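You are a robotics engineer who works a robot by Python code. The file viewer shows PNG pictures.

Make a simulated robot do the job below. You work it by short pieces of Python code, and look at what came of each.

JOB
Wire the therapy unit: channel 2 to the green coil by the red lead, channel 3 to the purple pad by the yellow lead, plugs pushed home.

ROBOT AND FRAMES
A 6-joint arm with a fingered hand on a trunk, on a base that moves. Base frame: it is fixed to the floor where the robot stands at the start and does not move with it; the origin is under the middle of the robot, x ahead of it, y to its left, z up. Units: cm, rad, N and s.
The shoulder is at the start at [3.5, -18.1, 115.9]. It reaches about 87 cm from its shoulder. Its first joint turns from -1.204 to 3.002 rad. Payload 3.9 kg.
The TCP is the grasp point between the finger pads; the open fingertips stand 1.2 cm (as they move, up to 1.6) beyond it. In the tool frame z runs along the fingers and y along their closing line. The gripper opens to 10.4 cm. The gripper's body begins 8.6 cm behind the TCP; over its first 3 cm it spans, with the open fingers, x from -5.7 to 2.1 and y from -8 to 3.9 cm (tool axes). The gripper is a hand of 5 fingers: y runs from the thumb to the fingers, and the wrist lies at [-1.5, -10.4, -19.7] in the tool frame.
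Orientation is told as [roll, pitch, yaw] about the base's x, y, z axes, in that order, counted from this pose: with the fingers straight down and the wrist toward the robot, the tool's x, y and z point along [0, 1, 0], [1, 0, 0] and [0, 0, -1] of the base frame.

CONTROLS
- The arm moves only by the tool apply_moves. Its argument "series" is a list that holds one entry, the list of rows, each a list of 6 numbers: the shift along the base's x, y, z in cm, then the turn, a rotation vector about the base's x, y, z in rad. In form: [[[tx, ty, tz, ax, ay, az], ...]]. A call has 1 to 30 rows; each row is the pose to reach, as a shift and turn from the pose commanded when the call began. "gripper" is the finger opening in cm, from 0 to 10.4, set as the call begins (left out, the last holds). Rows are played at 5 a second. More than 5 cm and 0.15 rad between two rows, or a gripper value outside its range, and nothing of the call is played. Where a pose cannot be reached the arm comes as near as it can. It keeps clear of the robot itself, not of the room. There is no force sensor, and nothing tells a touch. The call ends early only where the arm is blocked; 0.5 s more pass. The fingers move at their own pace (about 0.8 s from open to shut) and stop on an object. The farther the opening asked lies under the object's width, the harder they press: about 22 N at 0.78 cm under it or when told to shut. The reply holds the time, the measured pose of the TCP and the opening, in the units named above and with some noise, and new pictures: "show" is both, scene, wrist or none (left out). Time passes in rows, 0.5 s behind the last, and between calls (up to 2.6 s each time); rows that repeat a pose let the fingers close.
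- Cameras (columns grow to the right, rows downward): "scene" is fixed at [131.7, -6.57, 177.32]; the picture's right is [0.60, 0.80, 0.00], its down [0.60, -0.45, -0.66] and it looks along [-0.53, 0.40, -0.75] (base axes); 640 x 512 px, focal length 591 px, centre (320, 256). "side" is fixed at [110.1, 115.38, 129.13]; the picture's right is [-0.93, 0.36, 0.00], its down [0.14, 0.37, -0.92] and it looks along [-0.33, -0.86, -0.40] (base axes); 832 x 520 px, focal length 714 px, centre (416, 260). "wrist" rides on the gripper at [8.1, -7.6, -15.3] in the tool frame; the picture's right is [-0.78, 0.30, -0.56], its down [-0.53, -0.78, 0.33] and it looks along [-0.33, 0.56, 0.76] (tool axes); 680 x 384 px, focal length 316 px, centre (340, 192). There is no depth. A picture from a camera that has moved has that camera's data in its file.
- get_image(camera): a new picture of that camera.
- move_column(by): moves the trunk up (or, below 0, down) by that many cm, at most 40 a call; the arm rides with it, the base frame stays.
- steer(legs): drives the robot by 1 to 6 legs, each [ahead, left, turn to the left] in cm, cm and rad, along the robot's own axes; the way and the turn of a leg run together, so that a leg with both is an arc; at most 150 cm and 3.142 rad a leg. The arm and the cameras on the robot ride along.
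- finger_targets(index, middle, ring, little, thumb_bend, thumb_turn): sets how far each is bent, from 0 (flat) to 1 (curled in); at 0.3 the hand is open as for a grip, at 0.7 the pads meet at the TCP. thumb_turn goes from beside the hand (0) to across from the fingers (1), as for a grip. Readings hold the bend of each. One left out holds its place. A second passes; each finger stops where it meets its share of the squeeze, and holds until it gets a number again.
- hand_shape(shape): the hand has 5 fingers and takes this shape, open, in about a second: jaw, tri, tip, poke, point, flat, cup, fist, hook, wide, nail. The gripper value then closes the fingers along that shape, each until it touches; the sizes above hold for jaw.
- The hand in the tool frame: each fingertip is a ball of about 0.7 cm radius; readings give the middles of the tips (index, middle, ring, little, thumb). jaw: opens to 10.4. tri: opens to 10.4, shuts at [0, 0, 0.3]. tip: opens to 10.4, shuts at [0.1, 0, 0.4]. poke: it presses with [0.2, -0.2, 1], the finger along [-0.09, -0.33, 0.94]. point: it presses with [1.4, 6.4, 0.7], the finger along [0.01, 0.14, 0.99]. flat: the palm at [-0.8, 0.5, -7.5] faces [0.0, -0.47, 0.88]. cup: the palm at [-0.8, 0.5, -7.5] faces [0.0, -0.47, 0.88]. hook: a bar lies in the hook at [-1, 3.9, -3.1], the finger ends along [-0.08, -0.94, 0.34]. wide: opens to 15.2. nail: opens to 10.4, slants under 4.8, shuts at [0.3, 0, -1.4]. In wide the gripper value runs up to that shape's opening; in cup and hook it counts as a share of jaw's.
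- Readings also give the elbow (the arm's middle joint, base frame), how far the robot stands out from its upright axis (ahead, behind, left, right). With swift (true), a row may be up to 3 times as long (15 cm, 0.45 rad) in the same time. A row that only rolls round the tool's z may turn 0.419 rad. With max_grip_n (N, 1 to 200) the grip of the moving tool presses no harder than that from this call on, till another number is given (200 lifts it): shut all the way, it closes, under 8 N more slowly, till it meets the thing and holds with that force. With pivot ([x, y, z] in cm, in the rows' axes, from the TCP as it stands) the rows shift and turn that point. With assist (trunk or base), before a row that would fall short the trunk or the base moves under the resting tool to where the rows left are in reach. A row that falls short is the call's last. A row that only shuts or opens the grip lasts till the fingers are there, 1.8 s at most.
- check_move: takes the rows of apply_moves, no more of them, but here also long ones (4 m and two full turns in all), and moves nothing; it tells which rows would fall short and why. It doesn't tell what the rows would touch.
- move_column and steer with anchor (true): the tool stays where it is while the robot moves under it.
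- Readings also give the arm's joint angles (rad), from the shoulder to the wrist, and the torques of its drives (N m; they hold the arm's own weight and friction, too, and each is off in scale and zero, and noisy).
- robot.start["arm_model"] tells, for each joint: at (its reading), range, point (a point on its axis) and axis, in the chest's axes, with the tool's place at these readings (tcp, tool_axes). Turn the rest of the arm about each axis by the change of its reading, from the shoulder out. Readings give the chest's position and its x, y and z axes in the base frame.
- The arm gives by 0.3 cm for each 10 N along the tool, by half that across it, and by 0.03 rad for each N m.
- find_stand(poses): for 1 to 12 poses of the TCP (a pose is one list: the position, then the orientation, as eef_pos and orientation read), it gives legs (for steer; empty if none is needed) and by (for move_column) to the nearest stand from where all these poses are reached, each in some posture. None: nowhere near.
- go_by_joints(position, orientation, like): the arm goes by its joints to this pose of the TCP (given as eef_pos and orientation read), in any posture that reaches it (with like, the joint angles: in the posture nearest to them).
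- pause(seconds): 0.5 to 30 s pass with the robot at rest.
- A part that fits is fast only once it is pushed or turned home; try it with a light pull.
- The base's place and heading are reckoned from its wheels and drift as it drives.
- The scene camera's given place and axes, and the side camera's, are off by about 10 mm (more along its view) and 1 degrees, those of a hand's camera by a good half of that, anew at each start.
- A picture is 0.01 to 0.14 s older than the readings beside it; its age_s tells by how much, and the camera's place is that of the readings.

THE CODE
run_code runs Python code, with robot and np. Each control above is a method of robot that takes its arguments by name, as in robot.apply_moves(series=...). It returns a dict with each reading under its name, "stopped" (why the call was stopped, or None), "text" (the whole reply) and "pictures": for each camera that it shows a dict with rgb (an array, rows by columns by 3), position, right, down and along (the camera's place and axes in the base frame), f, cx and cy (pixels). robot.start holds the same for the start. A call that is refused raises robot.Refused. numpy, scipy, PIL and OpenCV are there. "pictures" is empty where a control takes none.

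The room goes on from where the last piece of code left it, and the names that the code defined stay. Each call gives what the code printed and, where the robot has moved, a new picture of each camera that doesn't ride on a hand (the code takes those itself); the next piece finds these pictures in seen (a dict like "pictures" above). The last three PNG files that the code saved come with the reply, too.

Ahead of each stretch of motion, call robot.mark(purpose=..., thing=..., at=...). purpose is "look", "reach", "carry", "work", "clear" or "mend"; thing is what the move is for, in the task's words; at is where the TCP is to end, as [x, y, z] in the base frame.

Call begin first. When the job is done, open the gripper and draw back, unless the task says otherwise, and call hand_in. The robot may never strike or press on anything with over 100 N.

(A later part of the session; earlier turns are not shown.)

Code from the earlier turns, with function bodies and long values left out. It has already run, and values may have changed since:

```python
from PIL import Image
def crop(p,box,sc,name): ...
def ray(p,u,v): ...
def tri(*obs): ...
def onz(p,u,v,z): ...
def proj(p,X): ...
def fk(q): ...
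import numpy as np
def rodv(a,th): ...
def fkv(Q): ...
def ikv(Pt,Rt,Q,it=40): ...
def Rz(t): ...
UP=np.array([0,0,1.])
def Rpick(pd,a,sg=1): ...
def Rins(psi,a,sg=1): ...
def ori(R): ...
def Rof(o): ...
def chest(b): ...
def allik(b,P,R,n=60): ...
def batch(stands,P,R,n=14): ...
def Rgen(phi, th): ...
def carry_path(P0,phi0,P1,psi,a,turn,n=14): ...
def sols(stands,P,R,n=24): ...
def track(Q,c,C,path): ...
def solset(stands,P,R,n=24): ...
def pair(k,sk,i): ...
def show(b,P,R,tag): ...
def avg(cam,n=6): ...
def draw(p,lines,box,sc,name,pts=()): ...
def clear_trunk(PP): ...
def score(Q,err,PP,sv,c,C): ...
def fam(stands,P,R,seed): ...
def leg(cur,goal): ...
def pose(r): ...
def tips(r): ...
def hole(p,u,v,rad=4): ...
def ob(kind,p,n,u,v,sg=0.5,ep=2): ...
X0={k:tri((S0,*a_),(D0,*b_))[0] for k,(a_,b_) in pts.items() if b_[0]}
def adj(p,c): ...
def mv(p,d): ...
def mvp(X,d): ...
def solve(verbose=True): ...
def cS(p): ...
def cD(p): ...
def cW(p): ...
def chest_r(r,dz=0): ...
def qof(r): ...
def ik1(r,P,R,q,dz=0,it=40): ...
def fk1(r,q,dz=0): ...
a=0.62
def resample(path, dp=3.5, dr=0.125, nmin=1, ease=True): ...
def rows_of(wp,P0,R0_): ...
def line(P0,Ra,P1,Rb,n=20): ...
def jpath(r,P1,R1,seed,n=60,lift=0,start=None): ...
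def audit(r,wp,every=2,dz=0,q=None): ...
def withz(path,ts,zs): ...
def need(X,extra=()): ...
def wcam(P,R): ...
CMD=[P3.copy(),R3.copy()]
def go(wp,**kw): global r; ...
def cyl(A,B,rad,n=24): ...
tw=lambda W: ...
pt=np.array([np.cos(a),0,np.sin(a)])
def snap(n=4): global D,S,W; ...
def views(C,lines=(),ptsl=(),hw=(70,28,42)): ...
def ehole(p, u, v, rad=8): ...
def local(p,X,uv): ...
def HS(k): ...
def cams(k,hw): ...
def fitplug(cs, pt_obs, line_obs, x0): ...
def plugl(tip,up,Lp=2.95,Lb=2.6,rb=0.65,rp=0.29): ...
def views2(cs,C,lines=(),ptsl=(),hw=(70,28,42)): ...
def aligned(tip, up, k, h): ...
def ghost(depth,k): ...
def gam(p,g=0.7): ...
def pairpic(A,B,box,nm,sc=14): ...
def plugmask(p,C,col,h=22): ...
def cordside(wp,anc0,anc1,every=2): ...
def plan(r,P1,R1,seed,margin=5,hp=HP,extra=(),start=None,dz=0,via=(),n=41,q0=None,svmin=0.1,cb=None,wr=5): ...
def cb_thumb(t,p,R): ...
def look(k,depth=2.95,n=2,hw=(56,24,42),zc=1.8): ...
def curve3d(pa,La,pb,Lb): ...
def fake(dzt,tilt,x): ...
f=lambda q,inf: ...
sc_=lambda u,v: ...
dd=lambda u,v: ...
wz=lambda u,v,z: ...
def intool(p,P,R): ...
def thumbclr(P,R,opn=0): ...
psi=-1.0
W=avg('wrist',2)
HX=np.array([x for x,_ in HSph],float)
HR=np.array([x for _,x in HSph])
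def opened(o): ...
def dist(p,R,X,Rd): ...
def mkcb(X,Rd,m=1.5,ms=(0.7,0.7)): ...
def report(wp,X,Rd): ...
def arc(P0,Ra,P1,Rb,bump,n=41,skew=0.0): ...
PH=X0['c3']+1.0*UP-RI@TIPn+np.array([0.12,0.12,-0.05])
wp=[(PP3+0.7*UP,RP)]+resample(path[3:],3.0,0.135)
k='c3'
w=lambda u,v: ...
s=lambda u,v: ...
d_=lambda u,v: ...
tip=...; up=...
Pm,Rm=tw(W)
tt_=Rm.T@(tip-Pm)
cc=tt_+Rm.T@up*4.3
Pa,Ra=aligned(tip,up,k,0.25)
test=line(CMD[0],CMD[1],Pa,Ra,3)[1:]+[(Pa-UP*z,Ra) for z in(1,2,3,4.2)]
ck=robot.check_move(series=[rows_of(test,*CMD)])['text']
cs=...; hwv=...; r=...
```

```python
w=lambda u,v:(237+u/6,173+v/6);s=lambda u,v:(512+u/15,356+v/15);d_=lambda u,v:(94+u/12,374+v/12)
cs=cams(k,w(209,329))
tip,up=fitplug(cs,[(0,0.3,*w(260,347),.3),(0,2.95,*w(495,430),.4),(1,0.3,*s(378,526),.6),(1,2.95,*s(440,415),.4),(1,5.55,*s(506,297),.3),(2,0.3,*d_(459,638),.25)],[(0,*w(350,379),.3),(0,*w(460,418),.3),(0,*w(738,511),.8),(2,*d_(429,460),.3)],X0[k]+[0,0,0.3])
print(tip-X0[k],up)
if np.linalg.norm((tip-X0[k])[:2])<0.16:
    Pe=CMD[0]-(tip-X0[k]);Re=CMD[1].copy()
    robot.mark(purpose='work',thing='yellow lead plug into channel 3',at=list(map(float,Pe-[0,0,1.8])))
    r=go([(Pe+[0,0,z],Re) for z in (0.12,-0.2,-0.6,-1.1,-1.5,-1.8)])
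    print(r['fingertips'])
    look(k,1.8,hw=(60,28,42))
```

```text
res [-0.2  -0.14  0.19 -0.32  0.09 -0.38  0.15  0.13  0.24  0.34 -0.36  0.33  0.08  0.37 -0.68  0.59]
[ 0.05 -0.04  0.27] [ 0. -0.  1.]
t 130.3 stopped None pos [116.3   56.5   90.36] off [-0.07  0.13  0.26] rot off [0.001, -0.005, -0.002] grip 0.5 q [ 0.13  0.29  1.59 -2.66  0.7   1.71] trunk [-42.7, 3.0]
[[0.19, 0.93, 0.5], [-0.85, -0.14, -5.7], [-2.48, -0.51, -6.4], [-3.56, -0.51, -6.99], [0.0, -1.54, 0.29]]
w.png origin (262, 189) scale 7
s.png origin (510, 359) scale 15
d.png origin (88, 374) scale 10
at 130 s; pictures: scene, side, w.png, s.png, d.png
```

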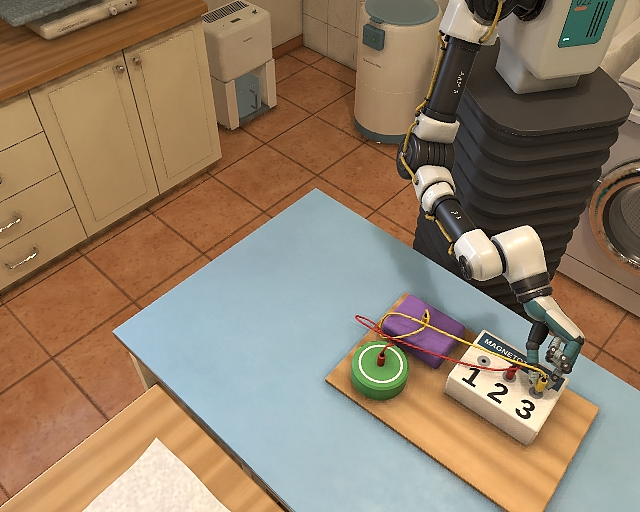

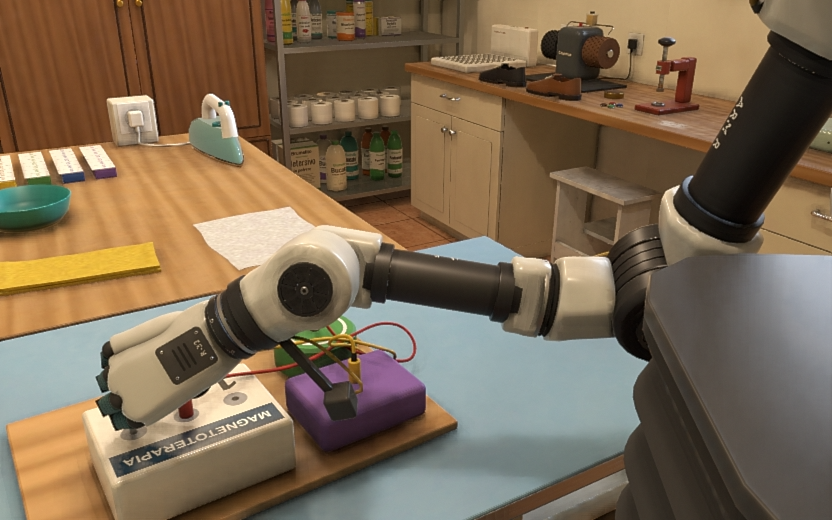

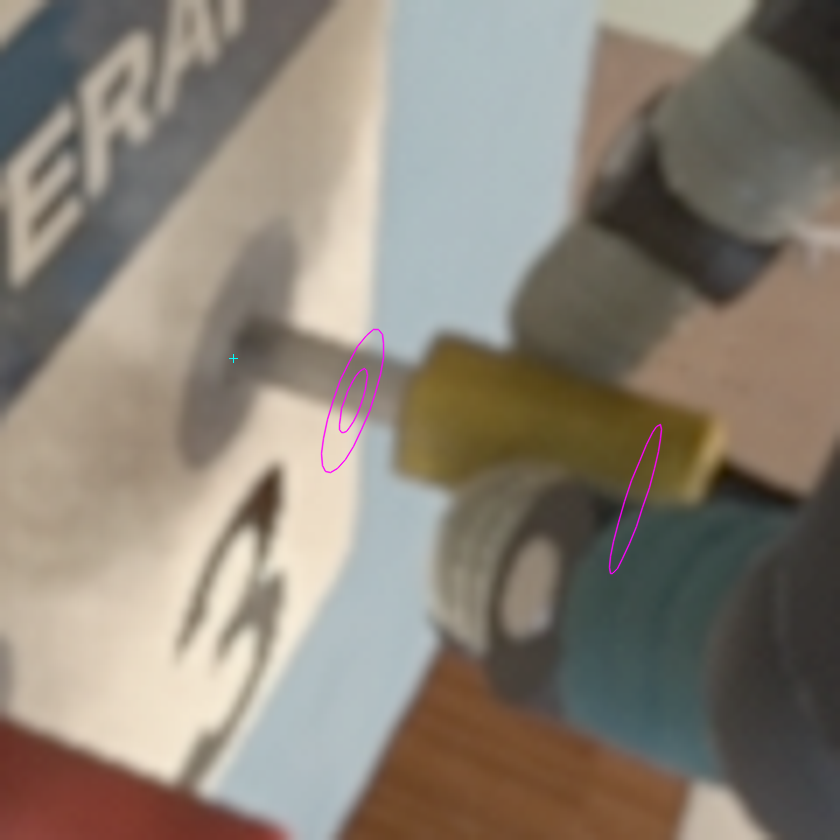

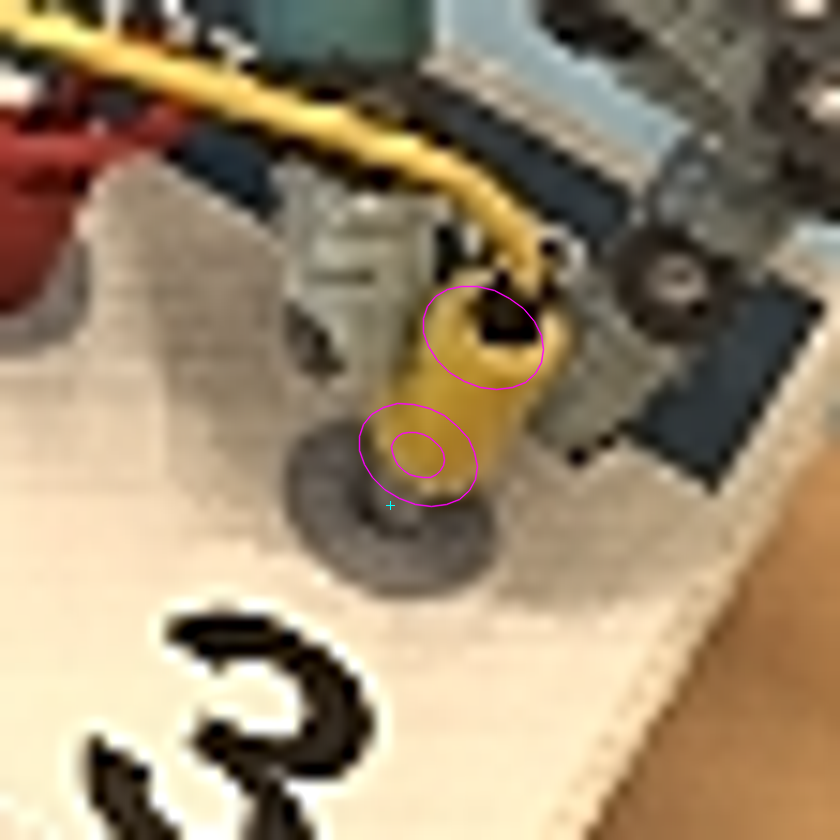

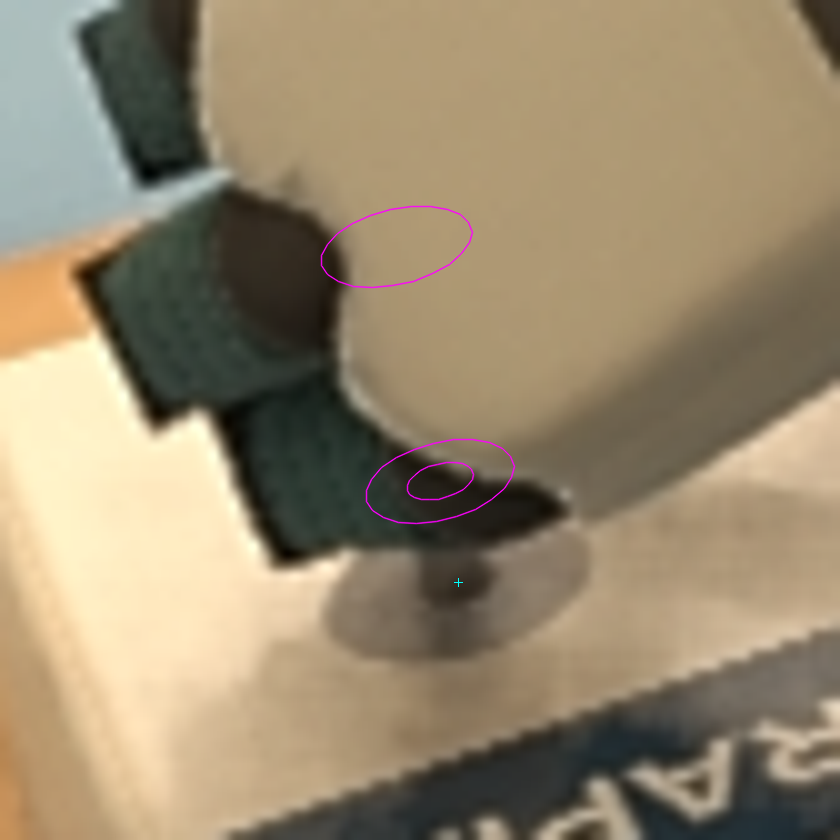

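```python
hv=np.array([np.cos(psi),np.sin(psi),0]);lv=np.array([-np.sin(psi),np.cos(psi),0])
P0=CMD[0]-0.15*lv
r=go([(P0-0.1*UP,Re),(P0-0.35*UP,Re)])
print(r['fingertips'],r['joint torques'])
look(k,1.8,hw=(60,28,42))
```

```text
t 131.3 stopped None pos [116.32  56.43  89.97] off [0.07 0.14 0.22] rot off [0.0, -0.007, -0.002] grip 0.46 q [ 0.13  0.29  1.58 -2.65  0.69  1.7 ] trunk [-42.7, 3.0]
[[0.19, 0.93, 0.5], [-0.76, -0.21, -5.78], [-2.46, -0.5, -6.63], [-3.69, -0.51, -7.1], [0.04, -1.33, 0.3]] [8.41, 4.32, -0.61, 5.94, 0.67, -0.36, 0.03]
w.png origin (269, 191) scale 7
s.png origin (510, 359) scale 15
d.png origin (88, 374) scale 10
at 131 s; pictures: scene, side, w.png, s.png, d.png
```

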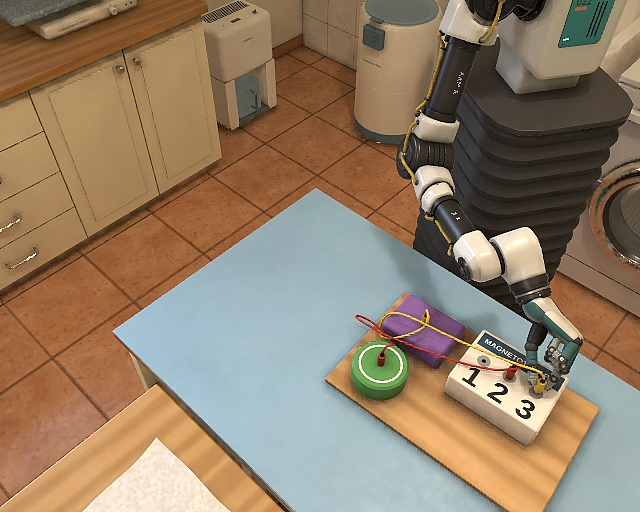

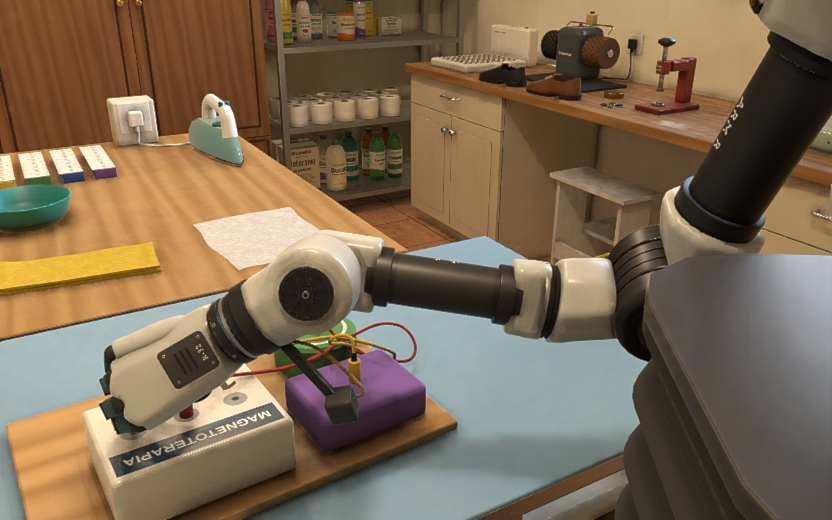

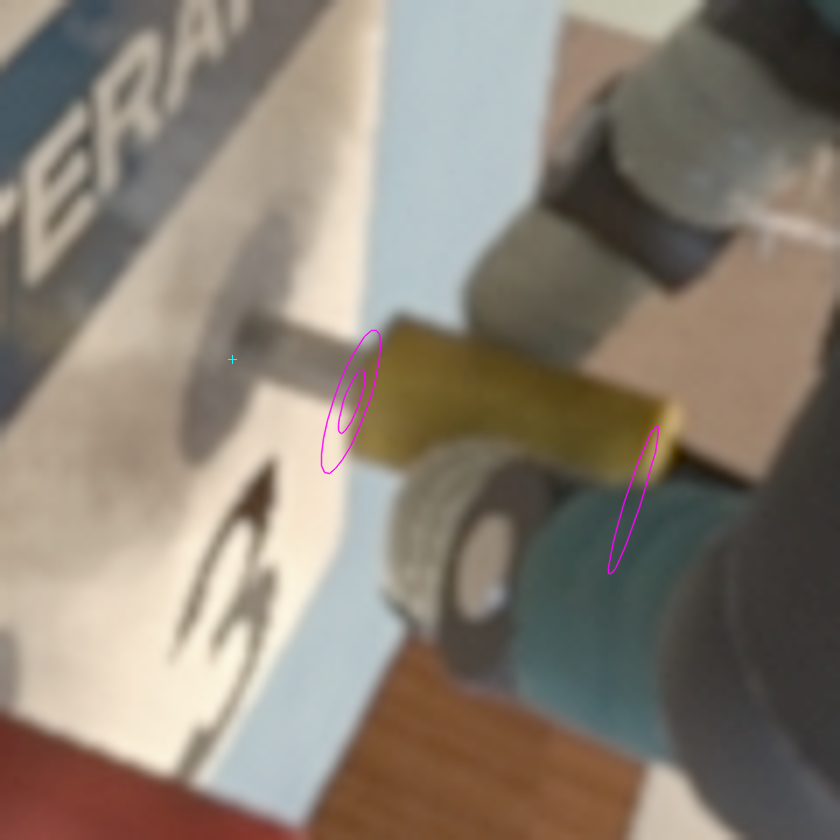

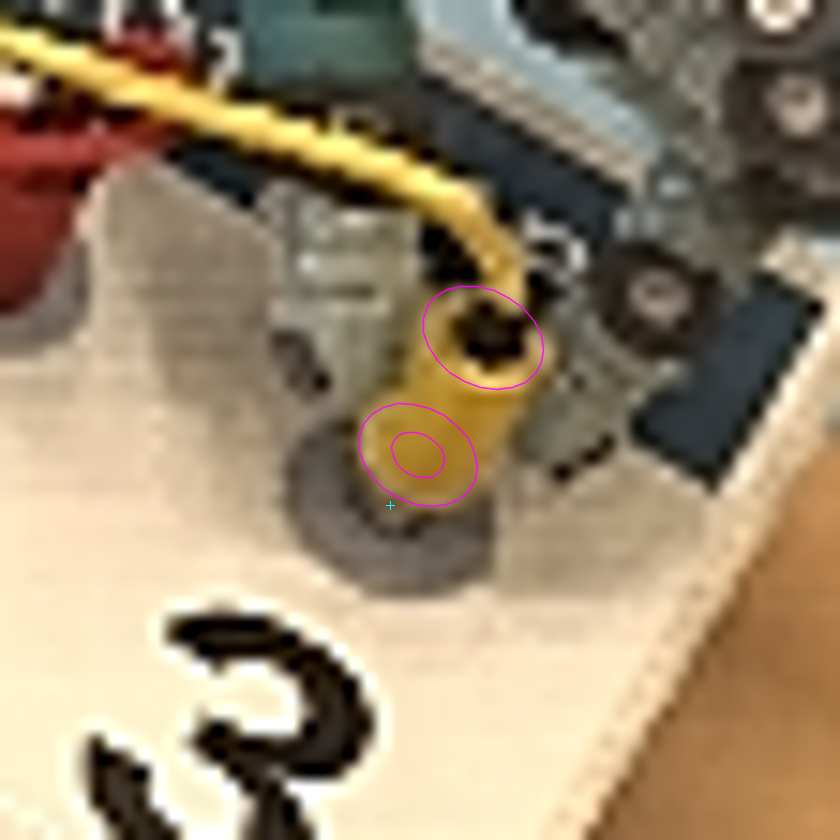

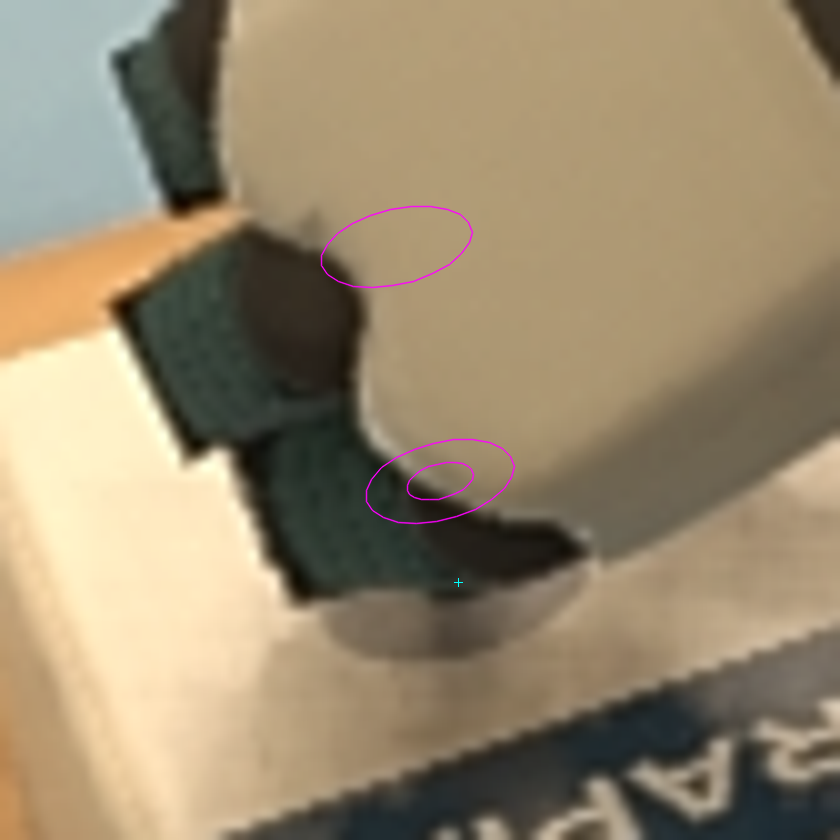

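```python
P0=CMD[0].copy();Pg=P0+0.4*hv-0.08*lv+0.5*UP
robot.mark(purpose='work',thing='push the yellow plug home in channel 3',at=list(map(float,Pg-[0,0,2.2])))
r=go([(P0+0.15*UP,Re),(Pg,Re)],gripper=1.7,max_grip_n=25)
r=go([(Pg,Re)],gripper=0)
print(r['fingertips'],r['joint torques']);t0=np.array(r['joint torques'])
look(k,1.8,hw=(60,28,42))
print(robot.check_move(series=[rows_of([(Pg-UP*z,Re) for z in (1,2,2.6)],*CMD)])['text'][:200])
```

```text
t 132.1 stopped None pos [116.35  56.    90.23] off [-0.05  0.09 -0.02] rot off [0.001, -0.001, -0.004] grip 1.67 q [ 0.13  0.3   1.58 -2.65  0.7   1.7 ] trunk [-42.7, 3.0]
t 133.2 stopped None pos [116.38  56.03  90.27] off [-0.02  0.12  0.02] rot off [0.001, -0.002, -0.002] grip 0.69 q [ 0.13  0.3   1.58 -2.64  0.7   1.7 ] trunk [-42.7, 3.0]
[[0.05, 1.08, 0.33], [-0.8, -0.26, -5.15], [-2.55, -0.7, -6.01], [-3.52, -0.78, -6.65], [-0.01, -1.05, 0.27]] [9.84, 3.99, -0.84, 7.86, 0.94, -0.72, -0.05]
w.png origin (267, 180) scale 7
s.png origin (510, 359) scale 15
d.png origin (88, 374) scale 10
every row is in reach
fingertips at the last pose, as now bent (base frame): [[117.4, 56.3, 87.3], [114.3, 59.0, 91.4], [114.3, 58.6, 93.3], [114.4, 58.5, 94.5], [115.6, 55.1, 87.6]]
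at 133 s; pictures: scene, side, w.png, s.png, d.png
```

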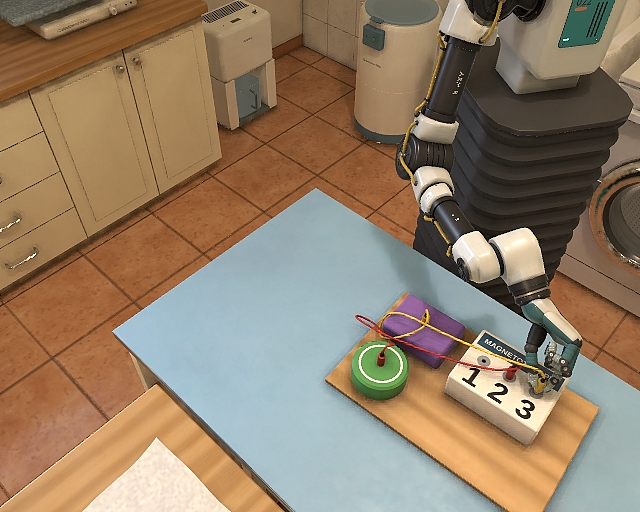

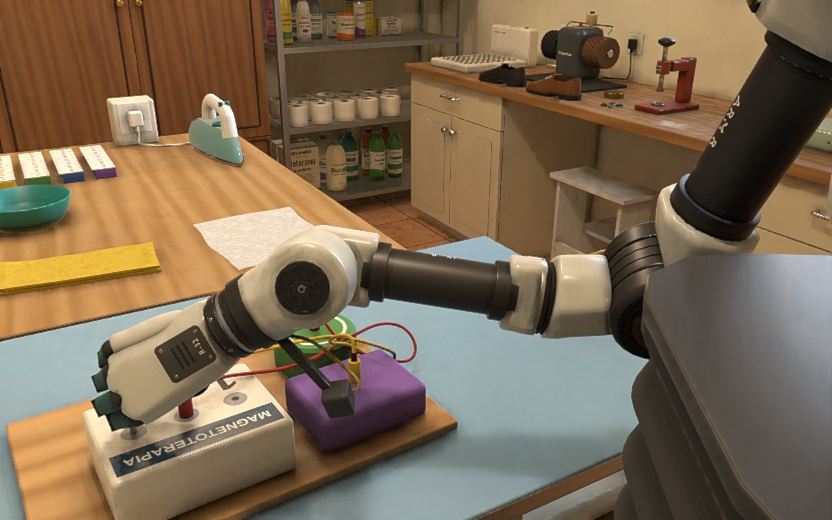

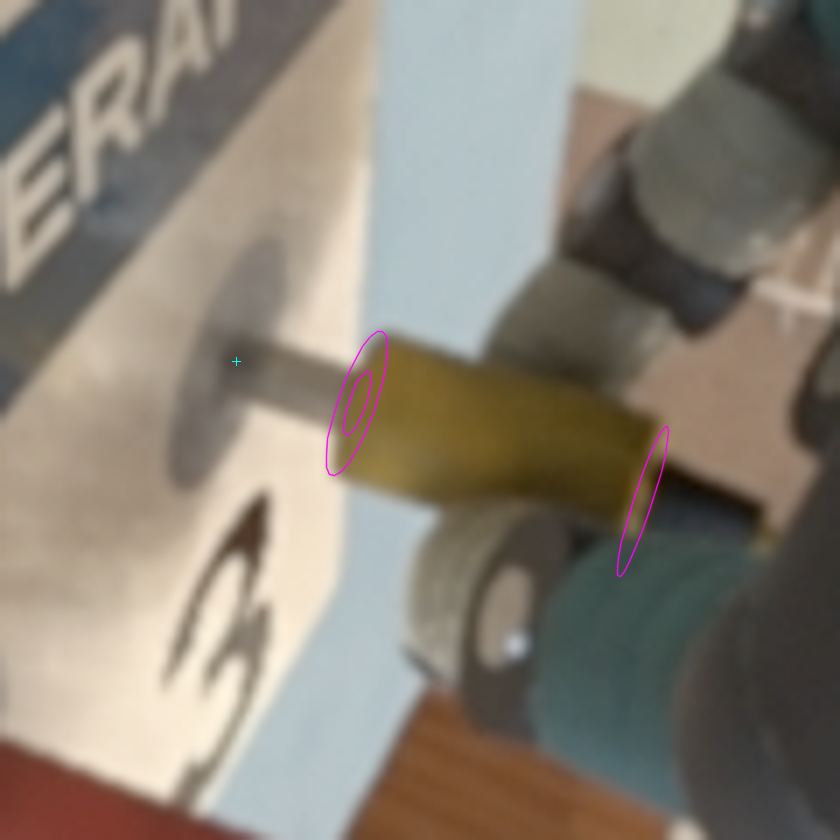

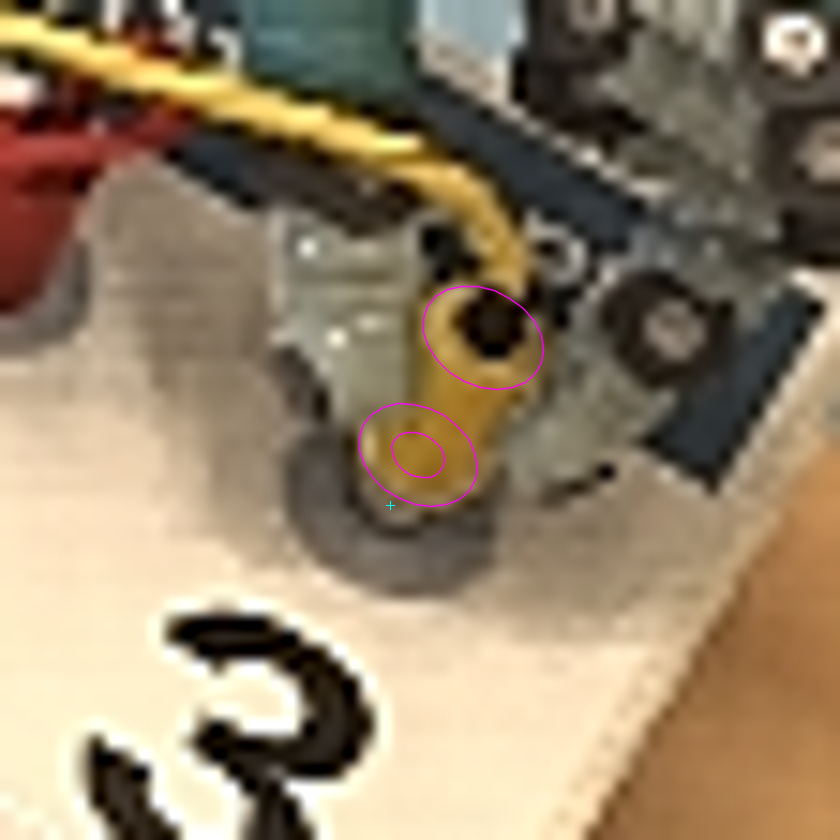

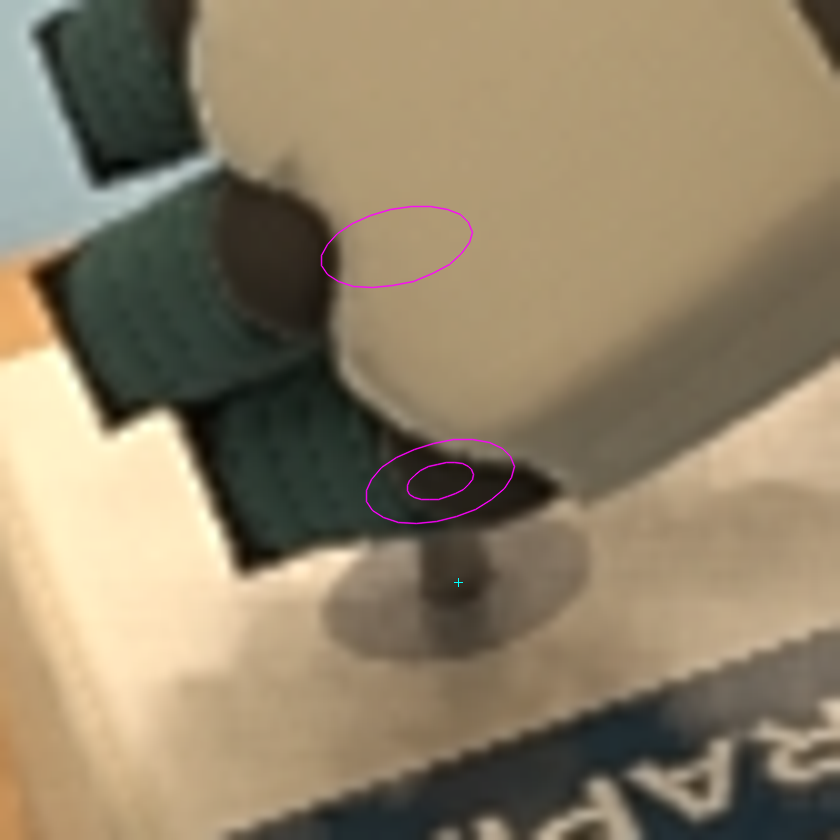

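```python
r=go([(Pg-UP*z,Re) for z in (0.3,0.6,0.9,1.2,1.5,1.8,2.05,2.3)])
print(np.array(r['joint torques'])-t0, r['fingertips'])
look(k,hw=(60,28,42))
```

```text
t 135.0 stopped None pos [116.46  55.88  88.81] off [ 0.06 -0.03  0.86] rot off [-0.007, -0.015, -0.002] grip 0.86 q [ 0.13  0.28  1.52 -2.62  0.63  1.65] trunk [-42.7, 3.0]
[-6.04 -1.2  -0.11 -5.59 -0.46  1.81  0.3 ] [[0.12, 1.02, 0.4], [-0.82, -0.19, -5.79], [-2.51, -0.27, -6.47], [-3.69, -0.55, -6.99], [-0.13, -1.24, 0.26]]
w.png origin (288, 192) scale 7
s.png origin (510, 359) scale 15
d.png origin (88, 374) scale 10
at 135 s; pictures: scene, side, w.png, s.png, d.png
```

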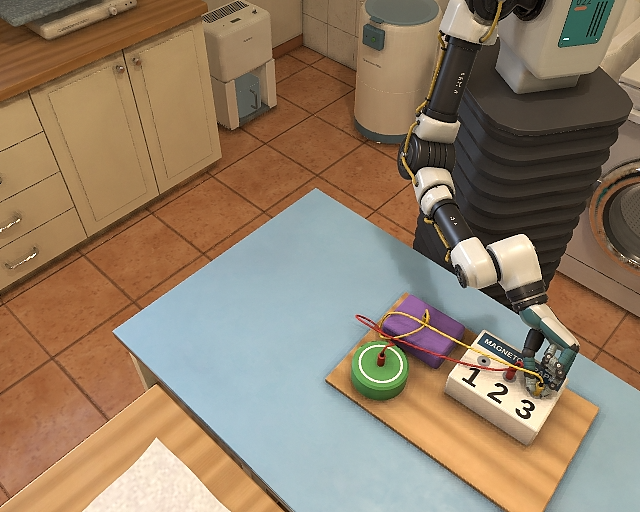

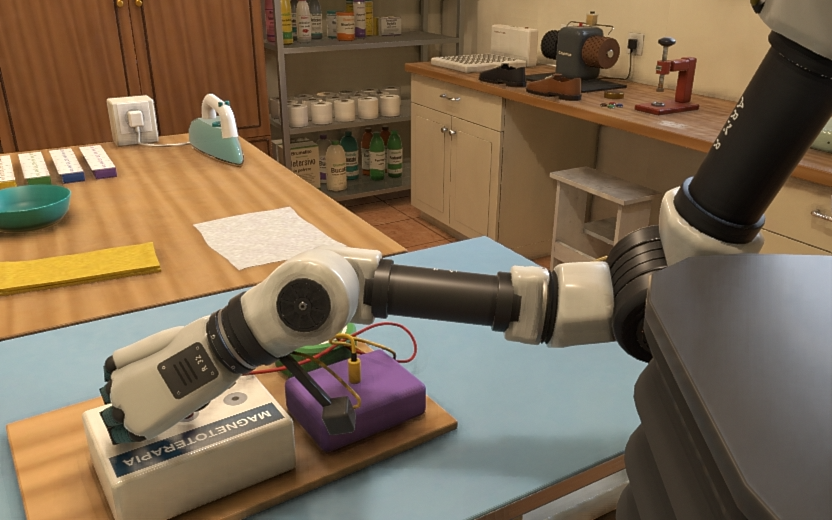

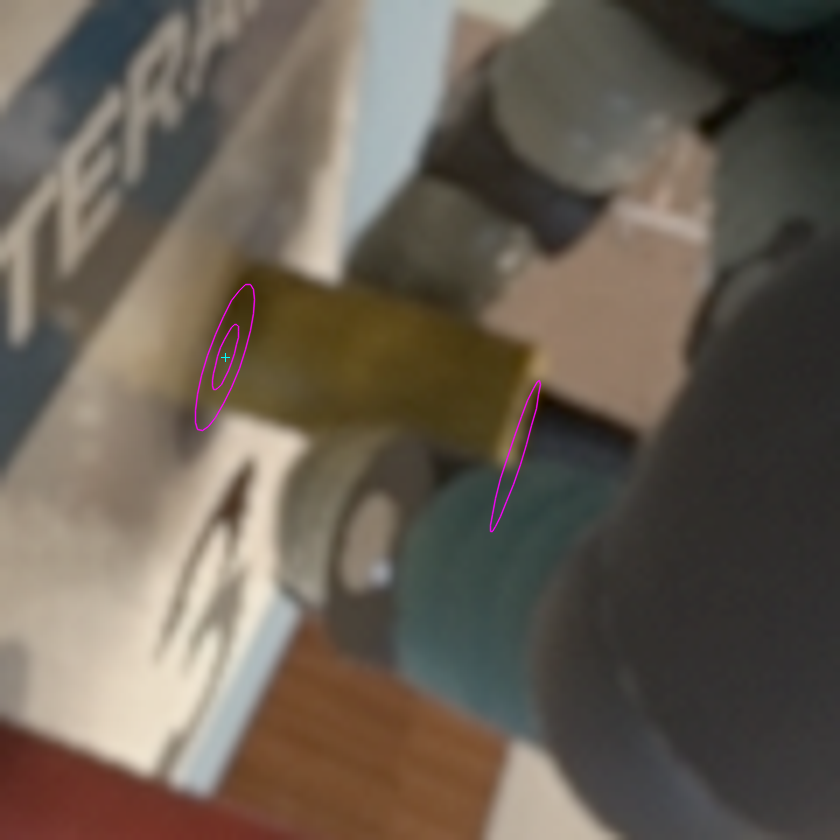

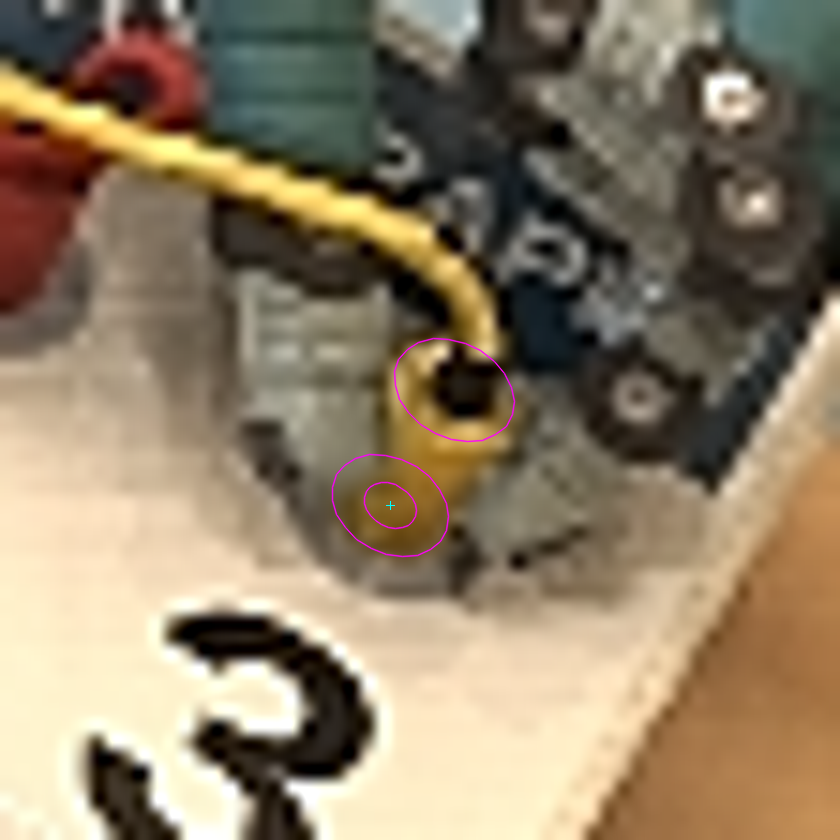

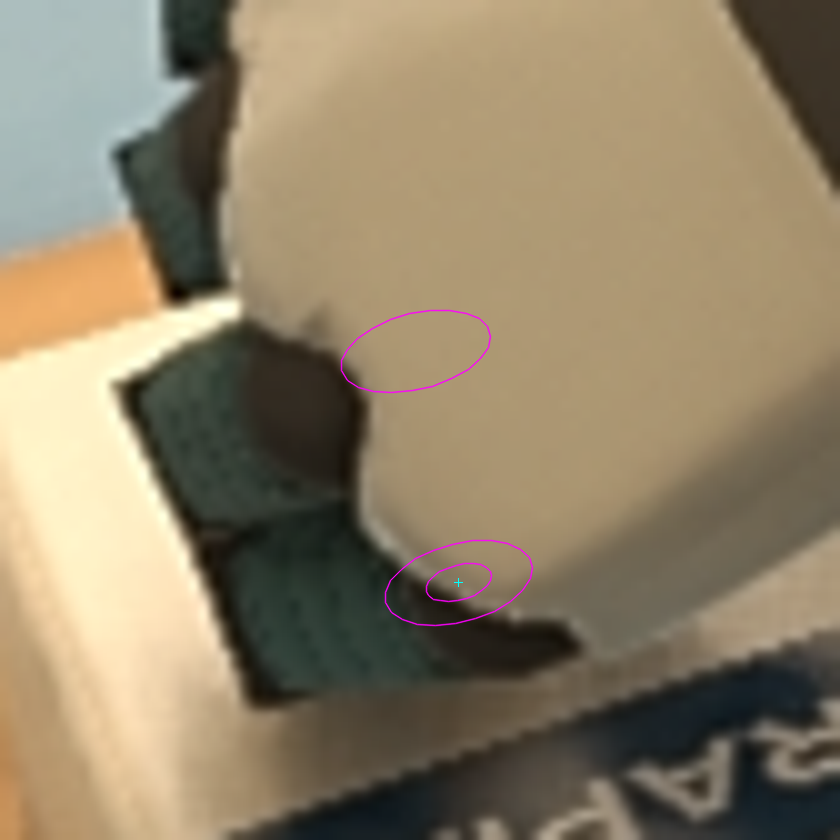

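```python
Pd=CMD[0].copy()
robot.mark(purpose='work',thing='light pull on the yellow plug in channel 3',at=list(map(float,Pd+UP*1.4)))
r=go([(Pd+UP*z,Re) for z in (0.45,0.85,1.15,1.4)],gripper=0.5,max_grip_n=6)
print(np.array(r['joint torques'])-t0, r['fingertips'])
look(k,hw=(60,28,42))
draw(cS(S),[],(340,270,600,450),5,'d.png')
```

```text
t 137.0 stopped None pos [116.49  55.88  89.48] off [ 0.09 -0.03  0.13] rot off [0.0, -0.0, -0.004] grip 0.94 q [ 0.13  0.29  1.55 -2.64  0.67  1.68] trunk [-42.7, 3.0]
[ 1.85  0.16 -0.11  1.9   0.32 -0.43  0.15] [[0.08, 1.19, 0.43], [-0.74, -0.25, -5.69], [-2.47, -0.49, -6.27], [-3.59, -0.65, -6.89], [0.07, -1.4, 0.43]]
w.png origin (278, 187) scale 7
s.png origin (510, 359) scale 15
d.png origin (88, 374) scale 10
at 137 s; pictures: scene, side, w.png, s.png, d.png
```

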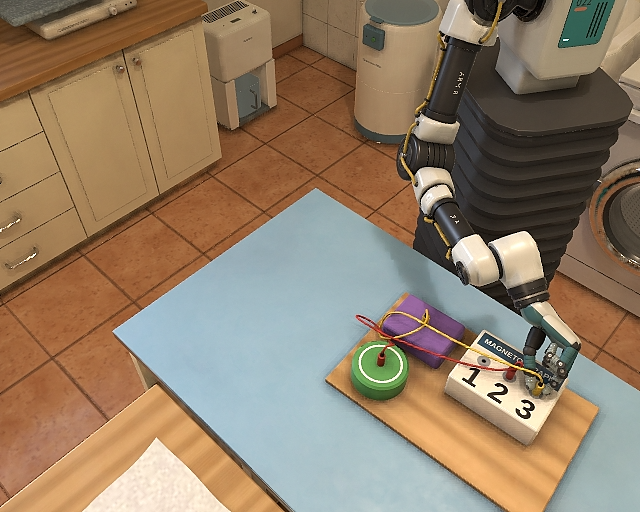

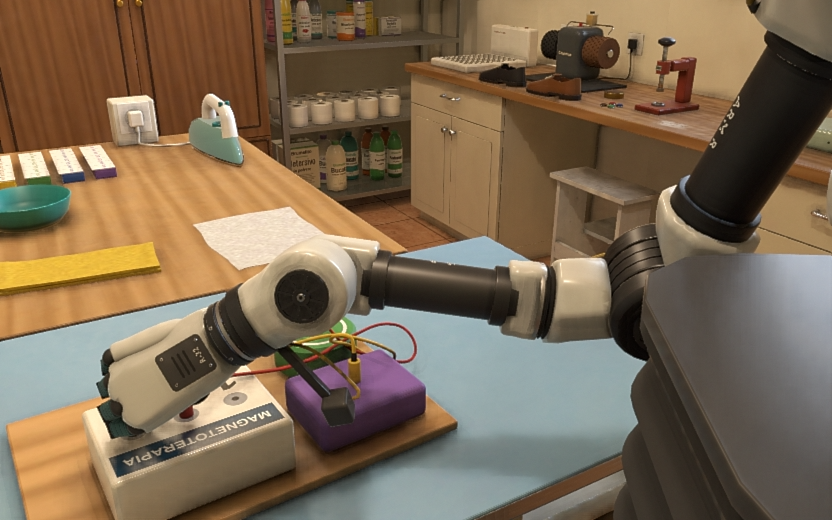

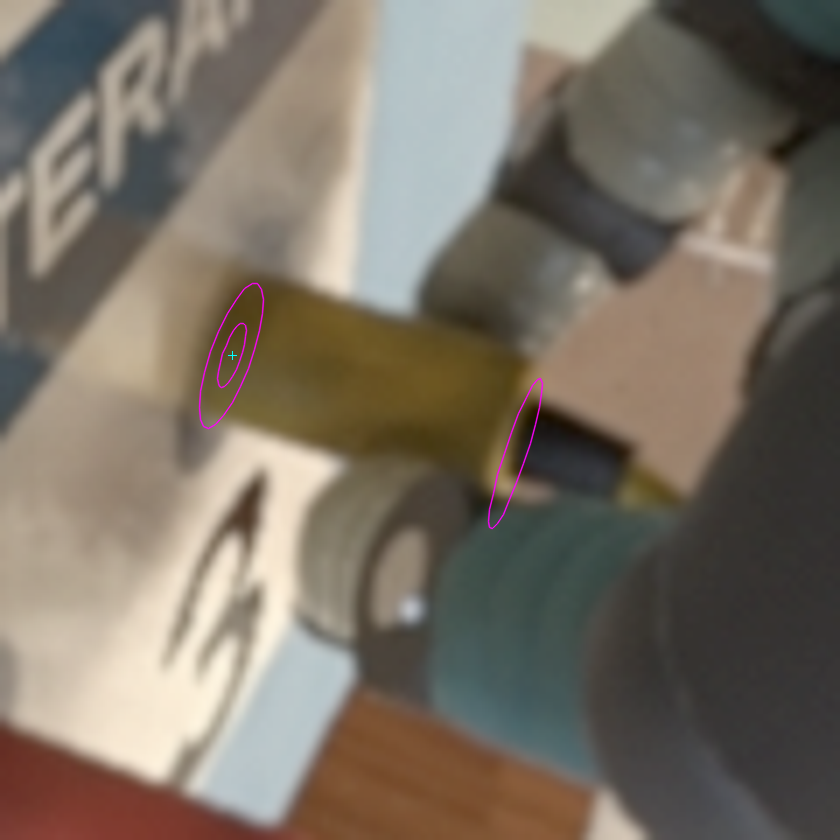

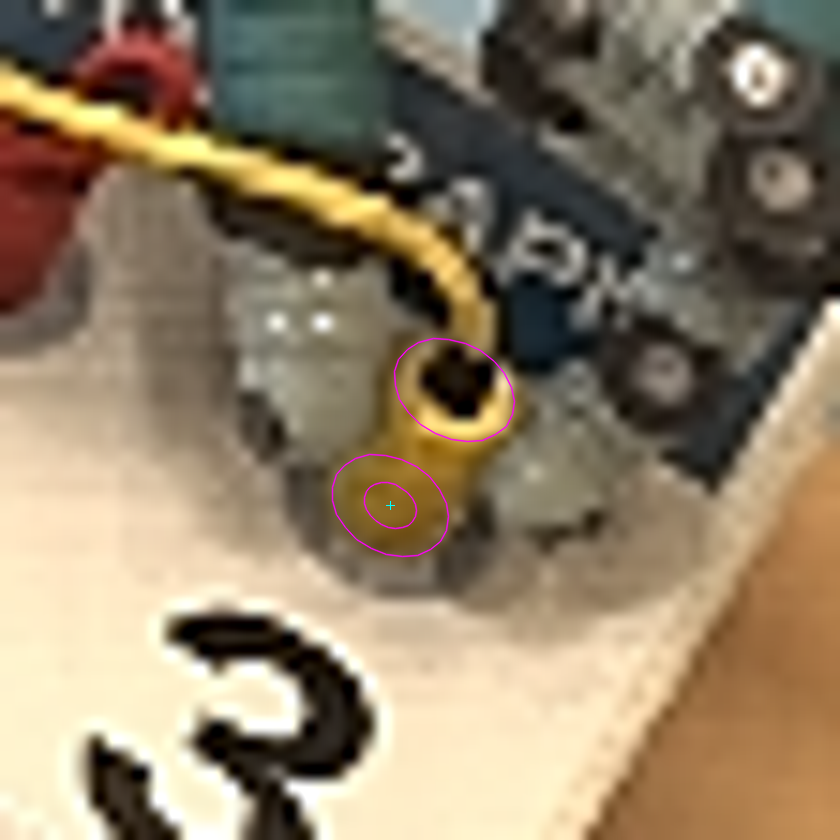

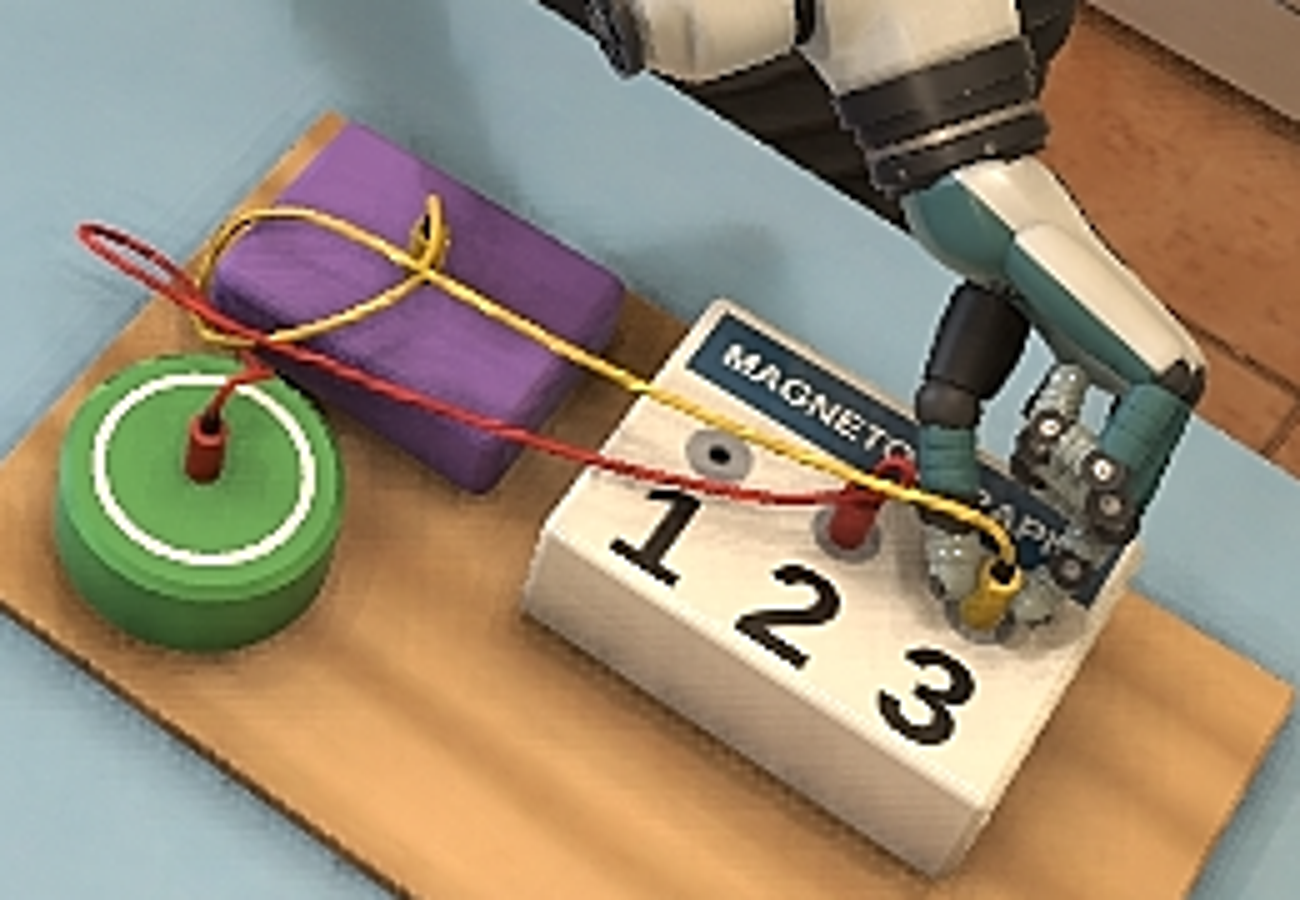

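```python
Pc=CMD[0].copy()
seg=[(Pc,Re),(Pc-0.8*hv+0.15*UP,Re),(Pc-2.1*hv+0.7*UP+0.15*lv,Re),(Pc-3.4*hv+2.0*UP+0.3*lv,Re),(Pc-4.2*hv+4.2*UP+0.4*lv,Re)]
PF=np.array([108.,62,106]);RF=Rins(-0.75,a+0.15)
ret=resample(arc(seg[-1][0],Re,PF,RF,[1.2,0,1.5]),3.0,0.12)
wp=seg+ret
audit(r,wp,1);report(wp,opened(0.45),HR)
cordY=np.array([[116.34,55.75,90.7],[116.2,55.7,91.8],[115,55.3,92.6],[113,54.6,92.7],[111,54,92.6],[108,53,92.4],[104,52,92.2],[100,50.5,92],[96,49,92]])
print([round(float((np.linalg.norm((P+opened(0.45)@R.T)[:,None]-cordY[None],axis=-1)-HR[:,None]).min()),1) for P,R in wp])
print(robot.check_move(series=[rows_of(wp,*CMD)])['text'][:300])
```

```text
0 [116.4   55.91  89.35] q [ 0.13  0.29  1.54 -2.62  0.66  1.67] dq 0.02 err 0.00 sv 0.27 trunk 3.0 elbz 101 camz 93
1 [115.97  56.58  89.5 ] q [ 0.11  0.29  1.57 -2.64  0.68  1.69] dq 0.03 err 0.00 sv 0.28 trunk 2.9 elbz 101 camz 93
2 [115.39  57.75  90.05] q [ 0.09  0.28  1.64 -2.68  0.7   1.73] dq 0.06 err 0.00 sv 0.30 trunk 2.7 elbz 101 camz 93
3 [114.81  58.93  91.35] q [ 0.06  0.28  1.72 -2.72  0.76  1.77] dq 0.08 err 0.00 sv 0.32 trunk 2.6 elbz 101 camz 95
4 [114.46  59.66  93.55] q [ 0.06  0.29  1.8  -2.75  0.83  1.82] dq 0.09 err 0.00 sv 0.35 trunk 2.8 elbz 101 camz 97
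5 [114.29  59.8   94.62] q [ 0.07  0.31  1.83 -2.72  0.87  1.83] dq 0.04 err 0.00 sv 0.36 trunk 3.3 elbz 101 camz 98
6 [113.91  60.1   96.75] q [ 0.08  0.35  1.88 -2.66  0.93  1.84] dq 0.07 err 0.00 sv 0.36 trunk 4.2 elbz 102 camz 100
7 [113.23  60.5   99.37] q [ 0.1   0.41  1.94 -2.58  1.01  1.87] dq 0.08 err 0.00 sv 0.36 trunk 5.6 elbz 103 camz 103
8 [112.13  60.93 101.82] q [ 0.12  0.49  1.99 -2.48  1.06  1.91] dq 0.10 err 0.00 sv 0.35 trunk 7.4 elbz 104 camz 106
9 [110.48  61.41 103.94] q [ 0.12  0.6   2.05 -2.35  1.08  1.95] dq 0.12 err 0.00 sv 0.33 trunk 9.8 elbz 106 camz 108
10 [108.85  61.8  105.35] q [ 0.1   0.7   2.08 -2.25  1.07  1.99] dq 0.11 err 0.00 sv 0.30 trunk 12.0 elbz 108 camz 110
11 [108.  62. 106.] q [ 0.09  0.76  2.1  -2.19  1.05  2.  ] dq 0.06 err 0.00 sv 0.28 trunk 13.2 elbz 109 camz 111
to c2 [ 0.3  0.8  1.4  1.8  2.7  3.3  4.9  7.2  9.6 11.8 13.5 14.4]
over top [ 1.   1.1  1.7  3.   5.2  6.3  8.4 11.  13.5 15.6 17.1 17.7]
[0.9, 1.3, 1.7, 2.4, 3.0, 3.6, 5.1, 7.3, 9.7, 12.0, 13.7, 14.5]
every row is in reach
fingertips at the last pose, as now bent (base frame): [[108.9, 62.7, 105.7], [105.2, 64.2, 110.5], [105.6, 63.6, 112.2], [105.8, 63.3, 113.4], [107.1, 60.9, 105.6]]
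at 137 s; pictures: scene, side
```

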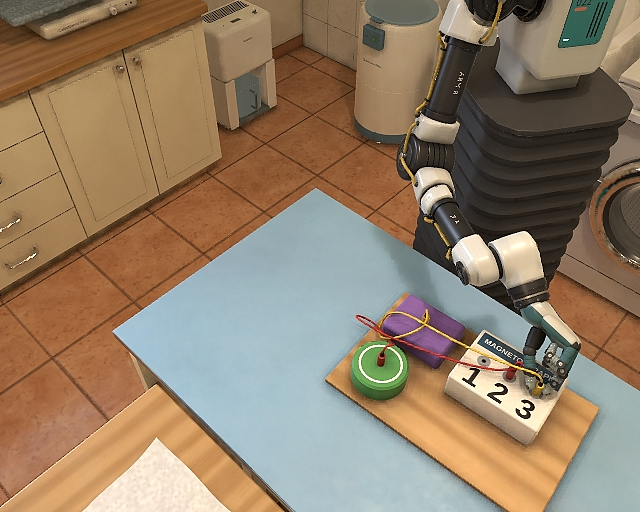

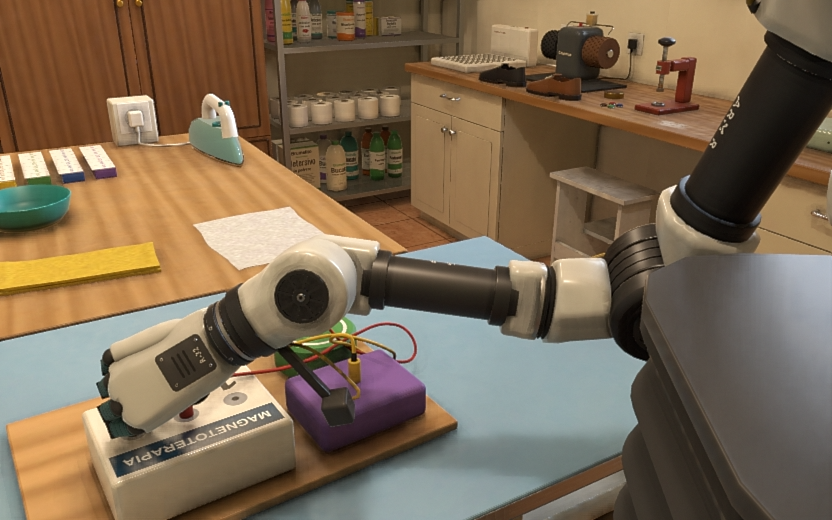

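```python
robot.mark(purpose='clear',thing='yellow plug in channel 3',at=list(map(float,PF)))
wp2=seg+resample(arc(seg[-1][0],Re,PF,RF,[1.2,0,1.5]),3.0,0.12)
r=go(wp2[:5]+wp2[6:7],gripper=1.9,max_grip_n=25)
r=go(wp2[7:],gripper=8)
snap(6)
draw(cS(S),[],(340,270,600,450),5,'s.png');draw(cD(D),[],(90,280,450,470),4,'d.png')
Image.fromarray(gam(W)['rgb']).resize((1360,768),Image.BICUBIC).save('w.png')
```

```text
t 140.0 stopped None pos [113.99  60.07  96.87] off [ 0.08 -0.03  0.12] rot off [0.0, -0.002, -0.003] grip 1.88 q [ 0.09  0.35  1.89 -2.67  0.94  1.85] trunk [-42.7, 3.0]
t 141.5 stopped None pos [107.89  61.98 106.08] off [-0.11 -0.02  0.08] rot off [-0.002, 0.003, -0.001] grip 7.79 q [ 0.09  0.76  2.11 -2.2   1.06  2.01] trunk [-42.7, 3.0]
at 141 s; pictures: scene, side, s.png, d.png, w.png
```

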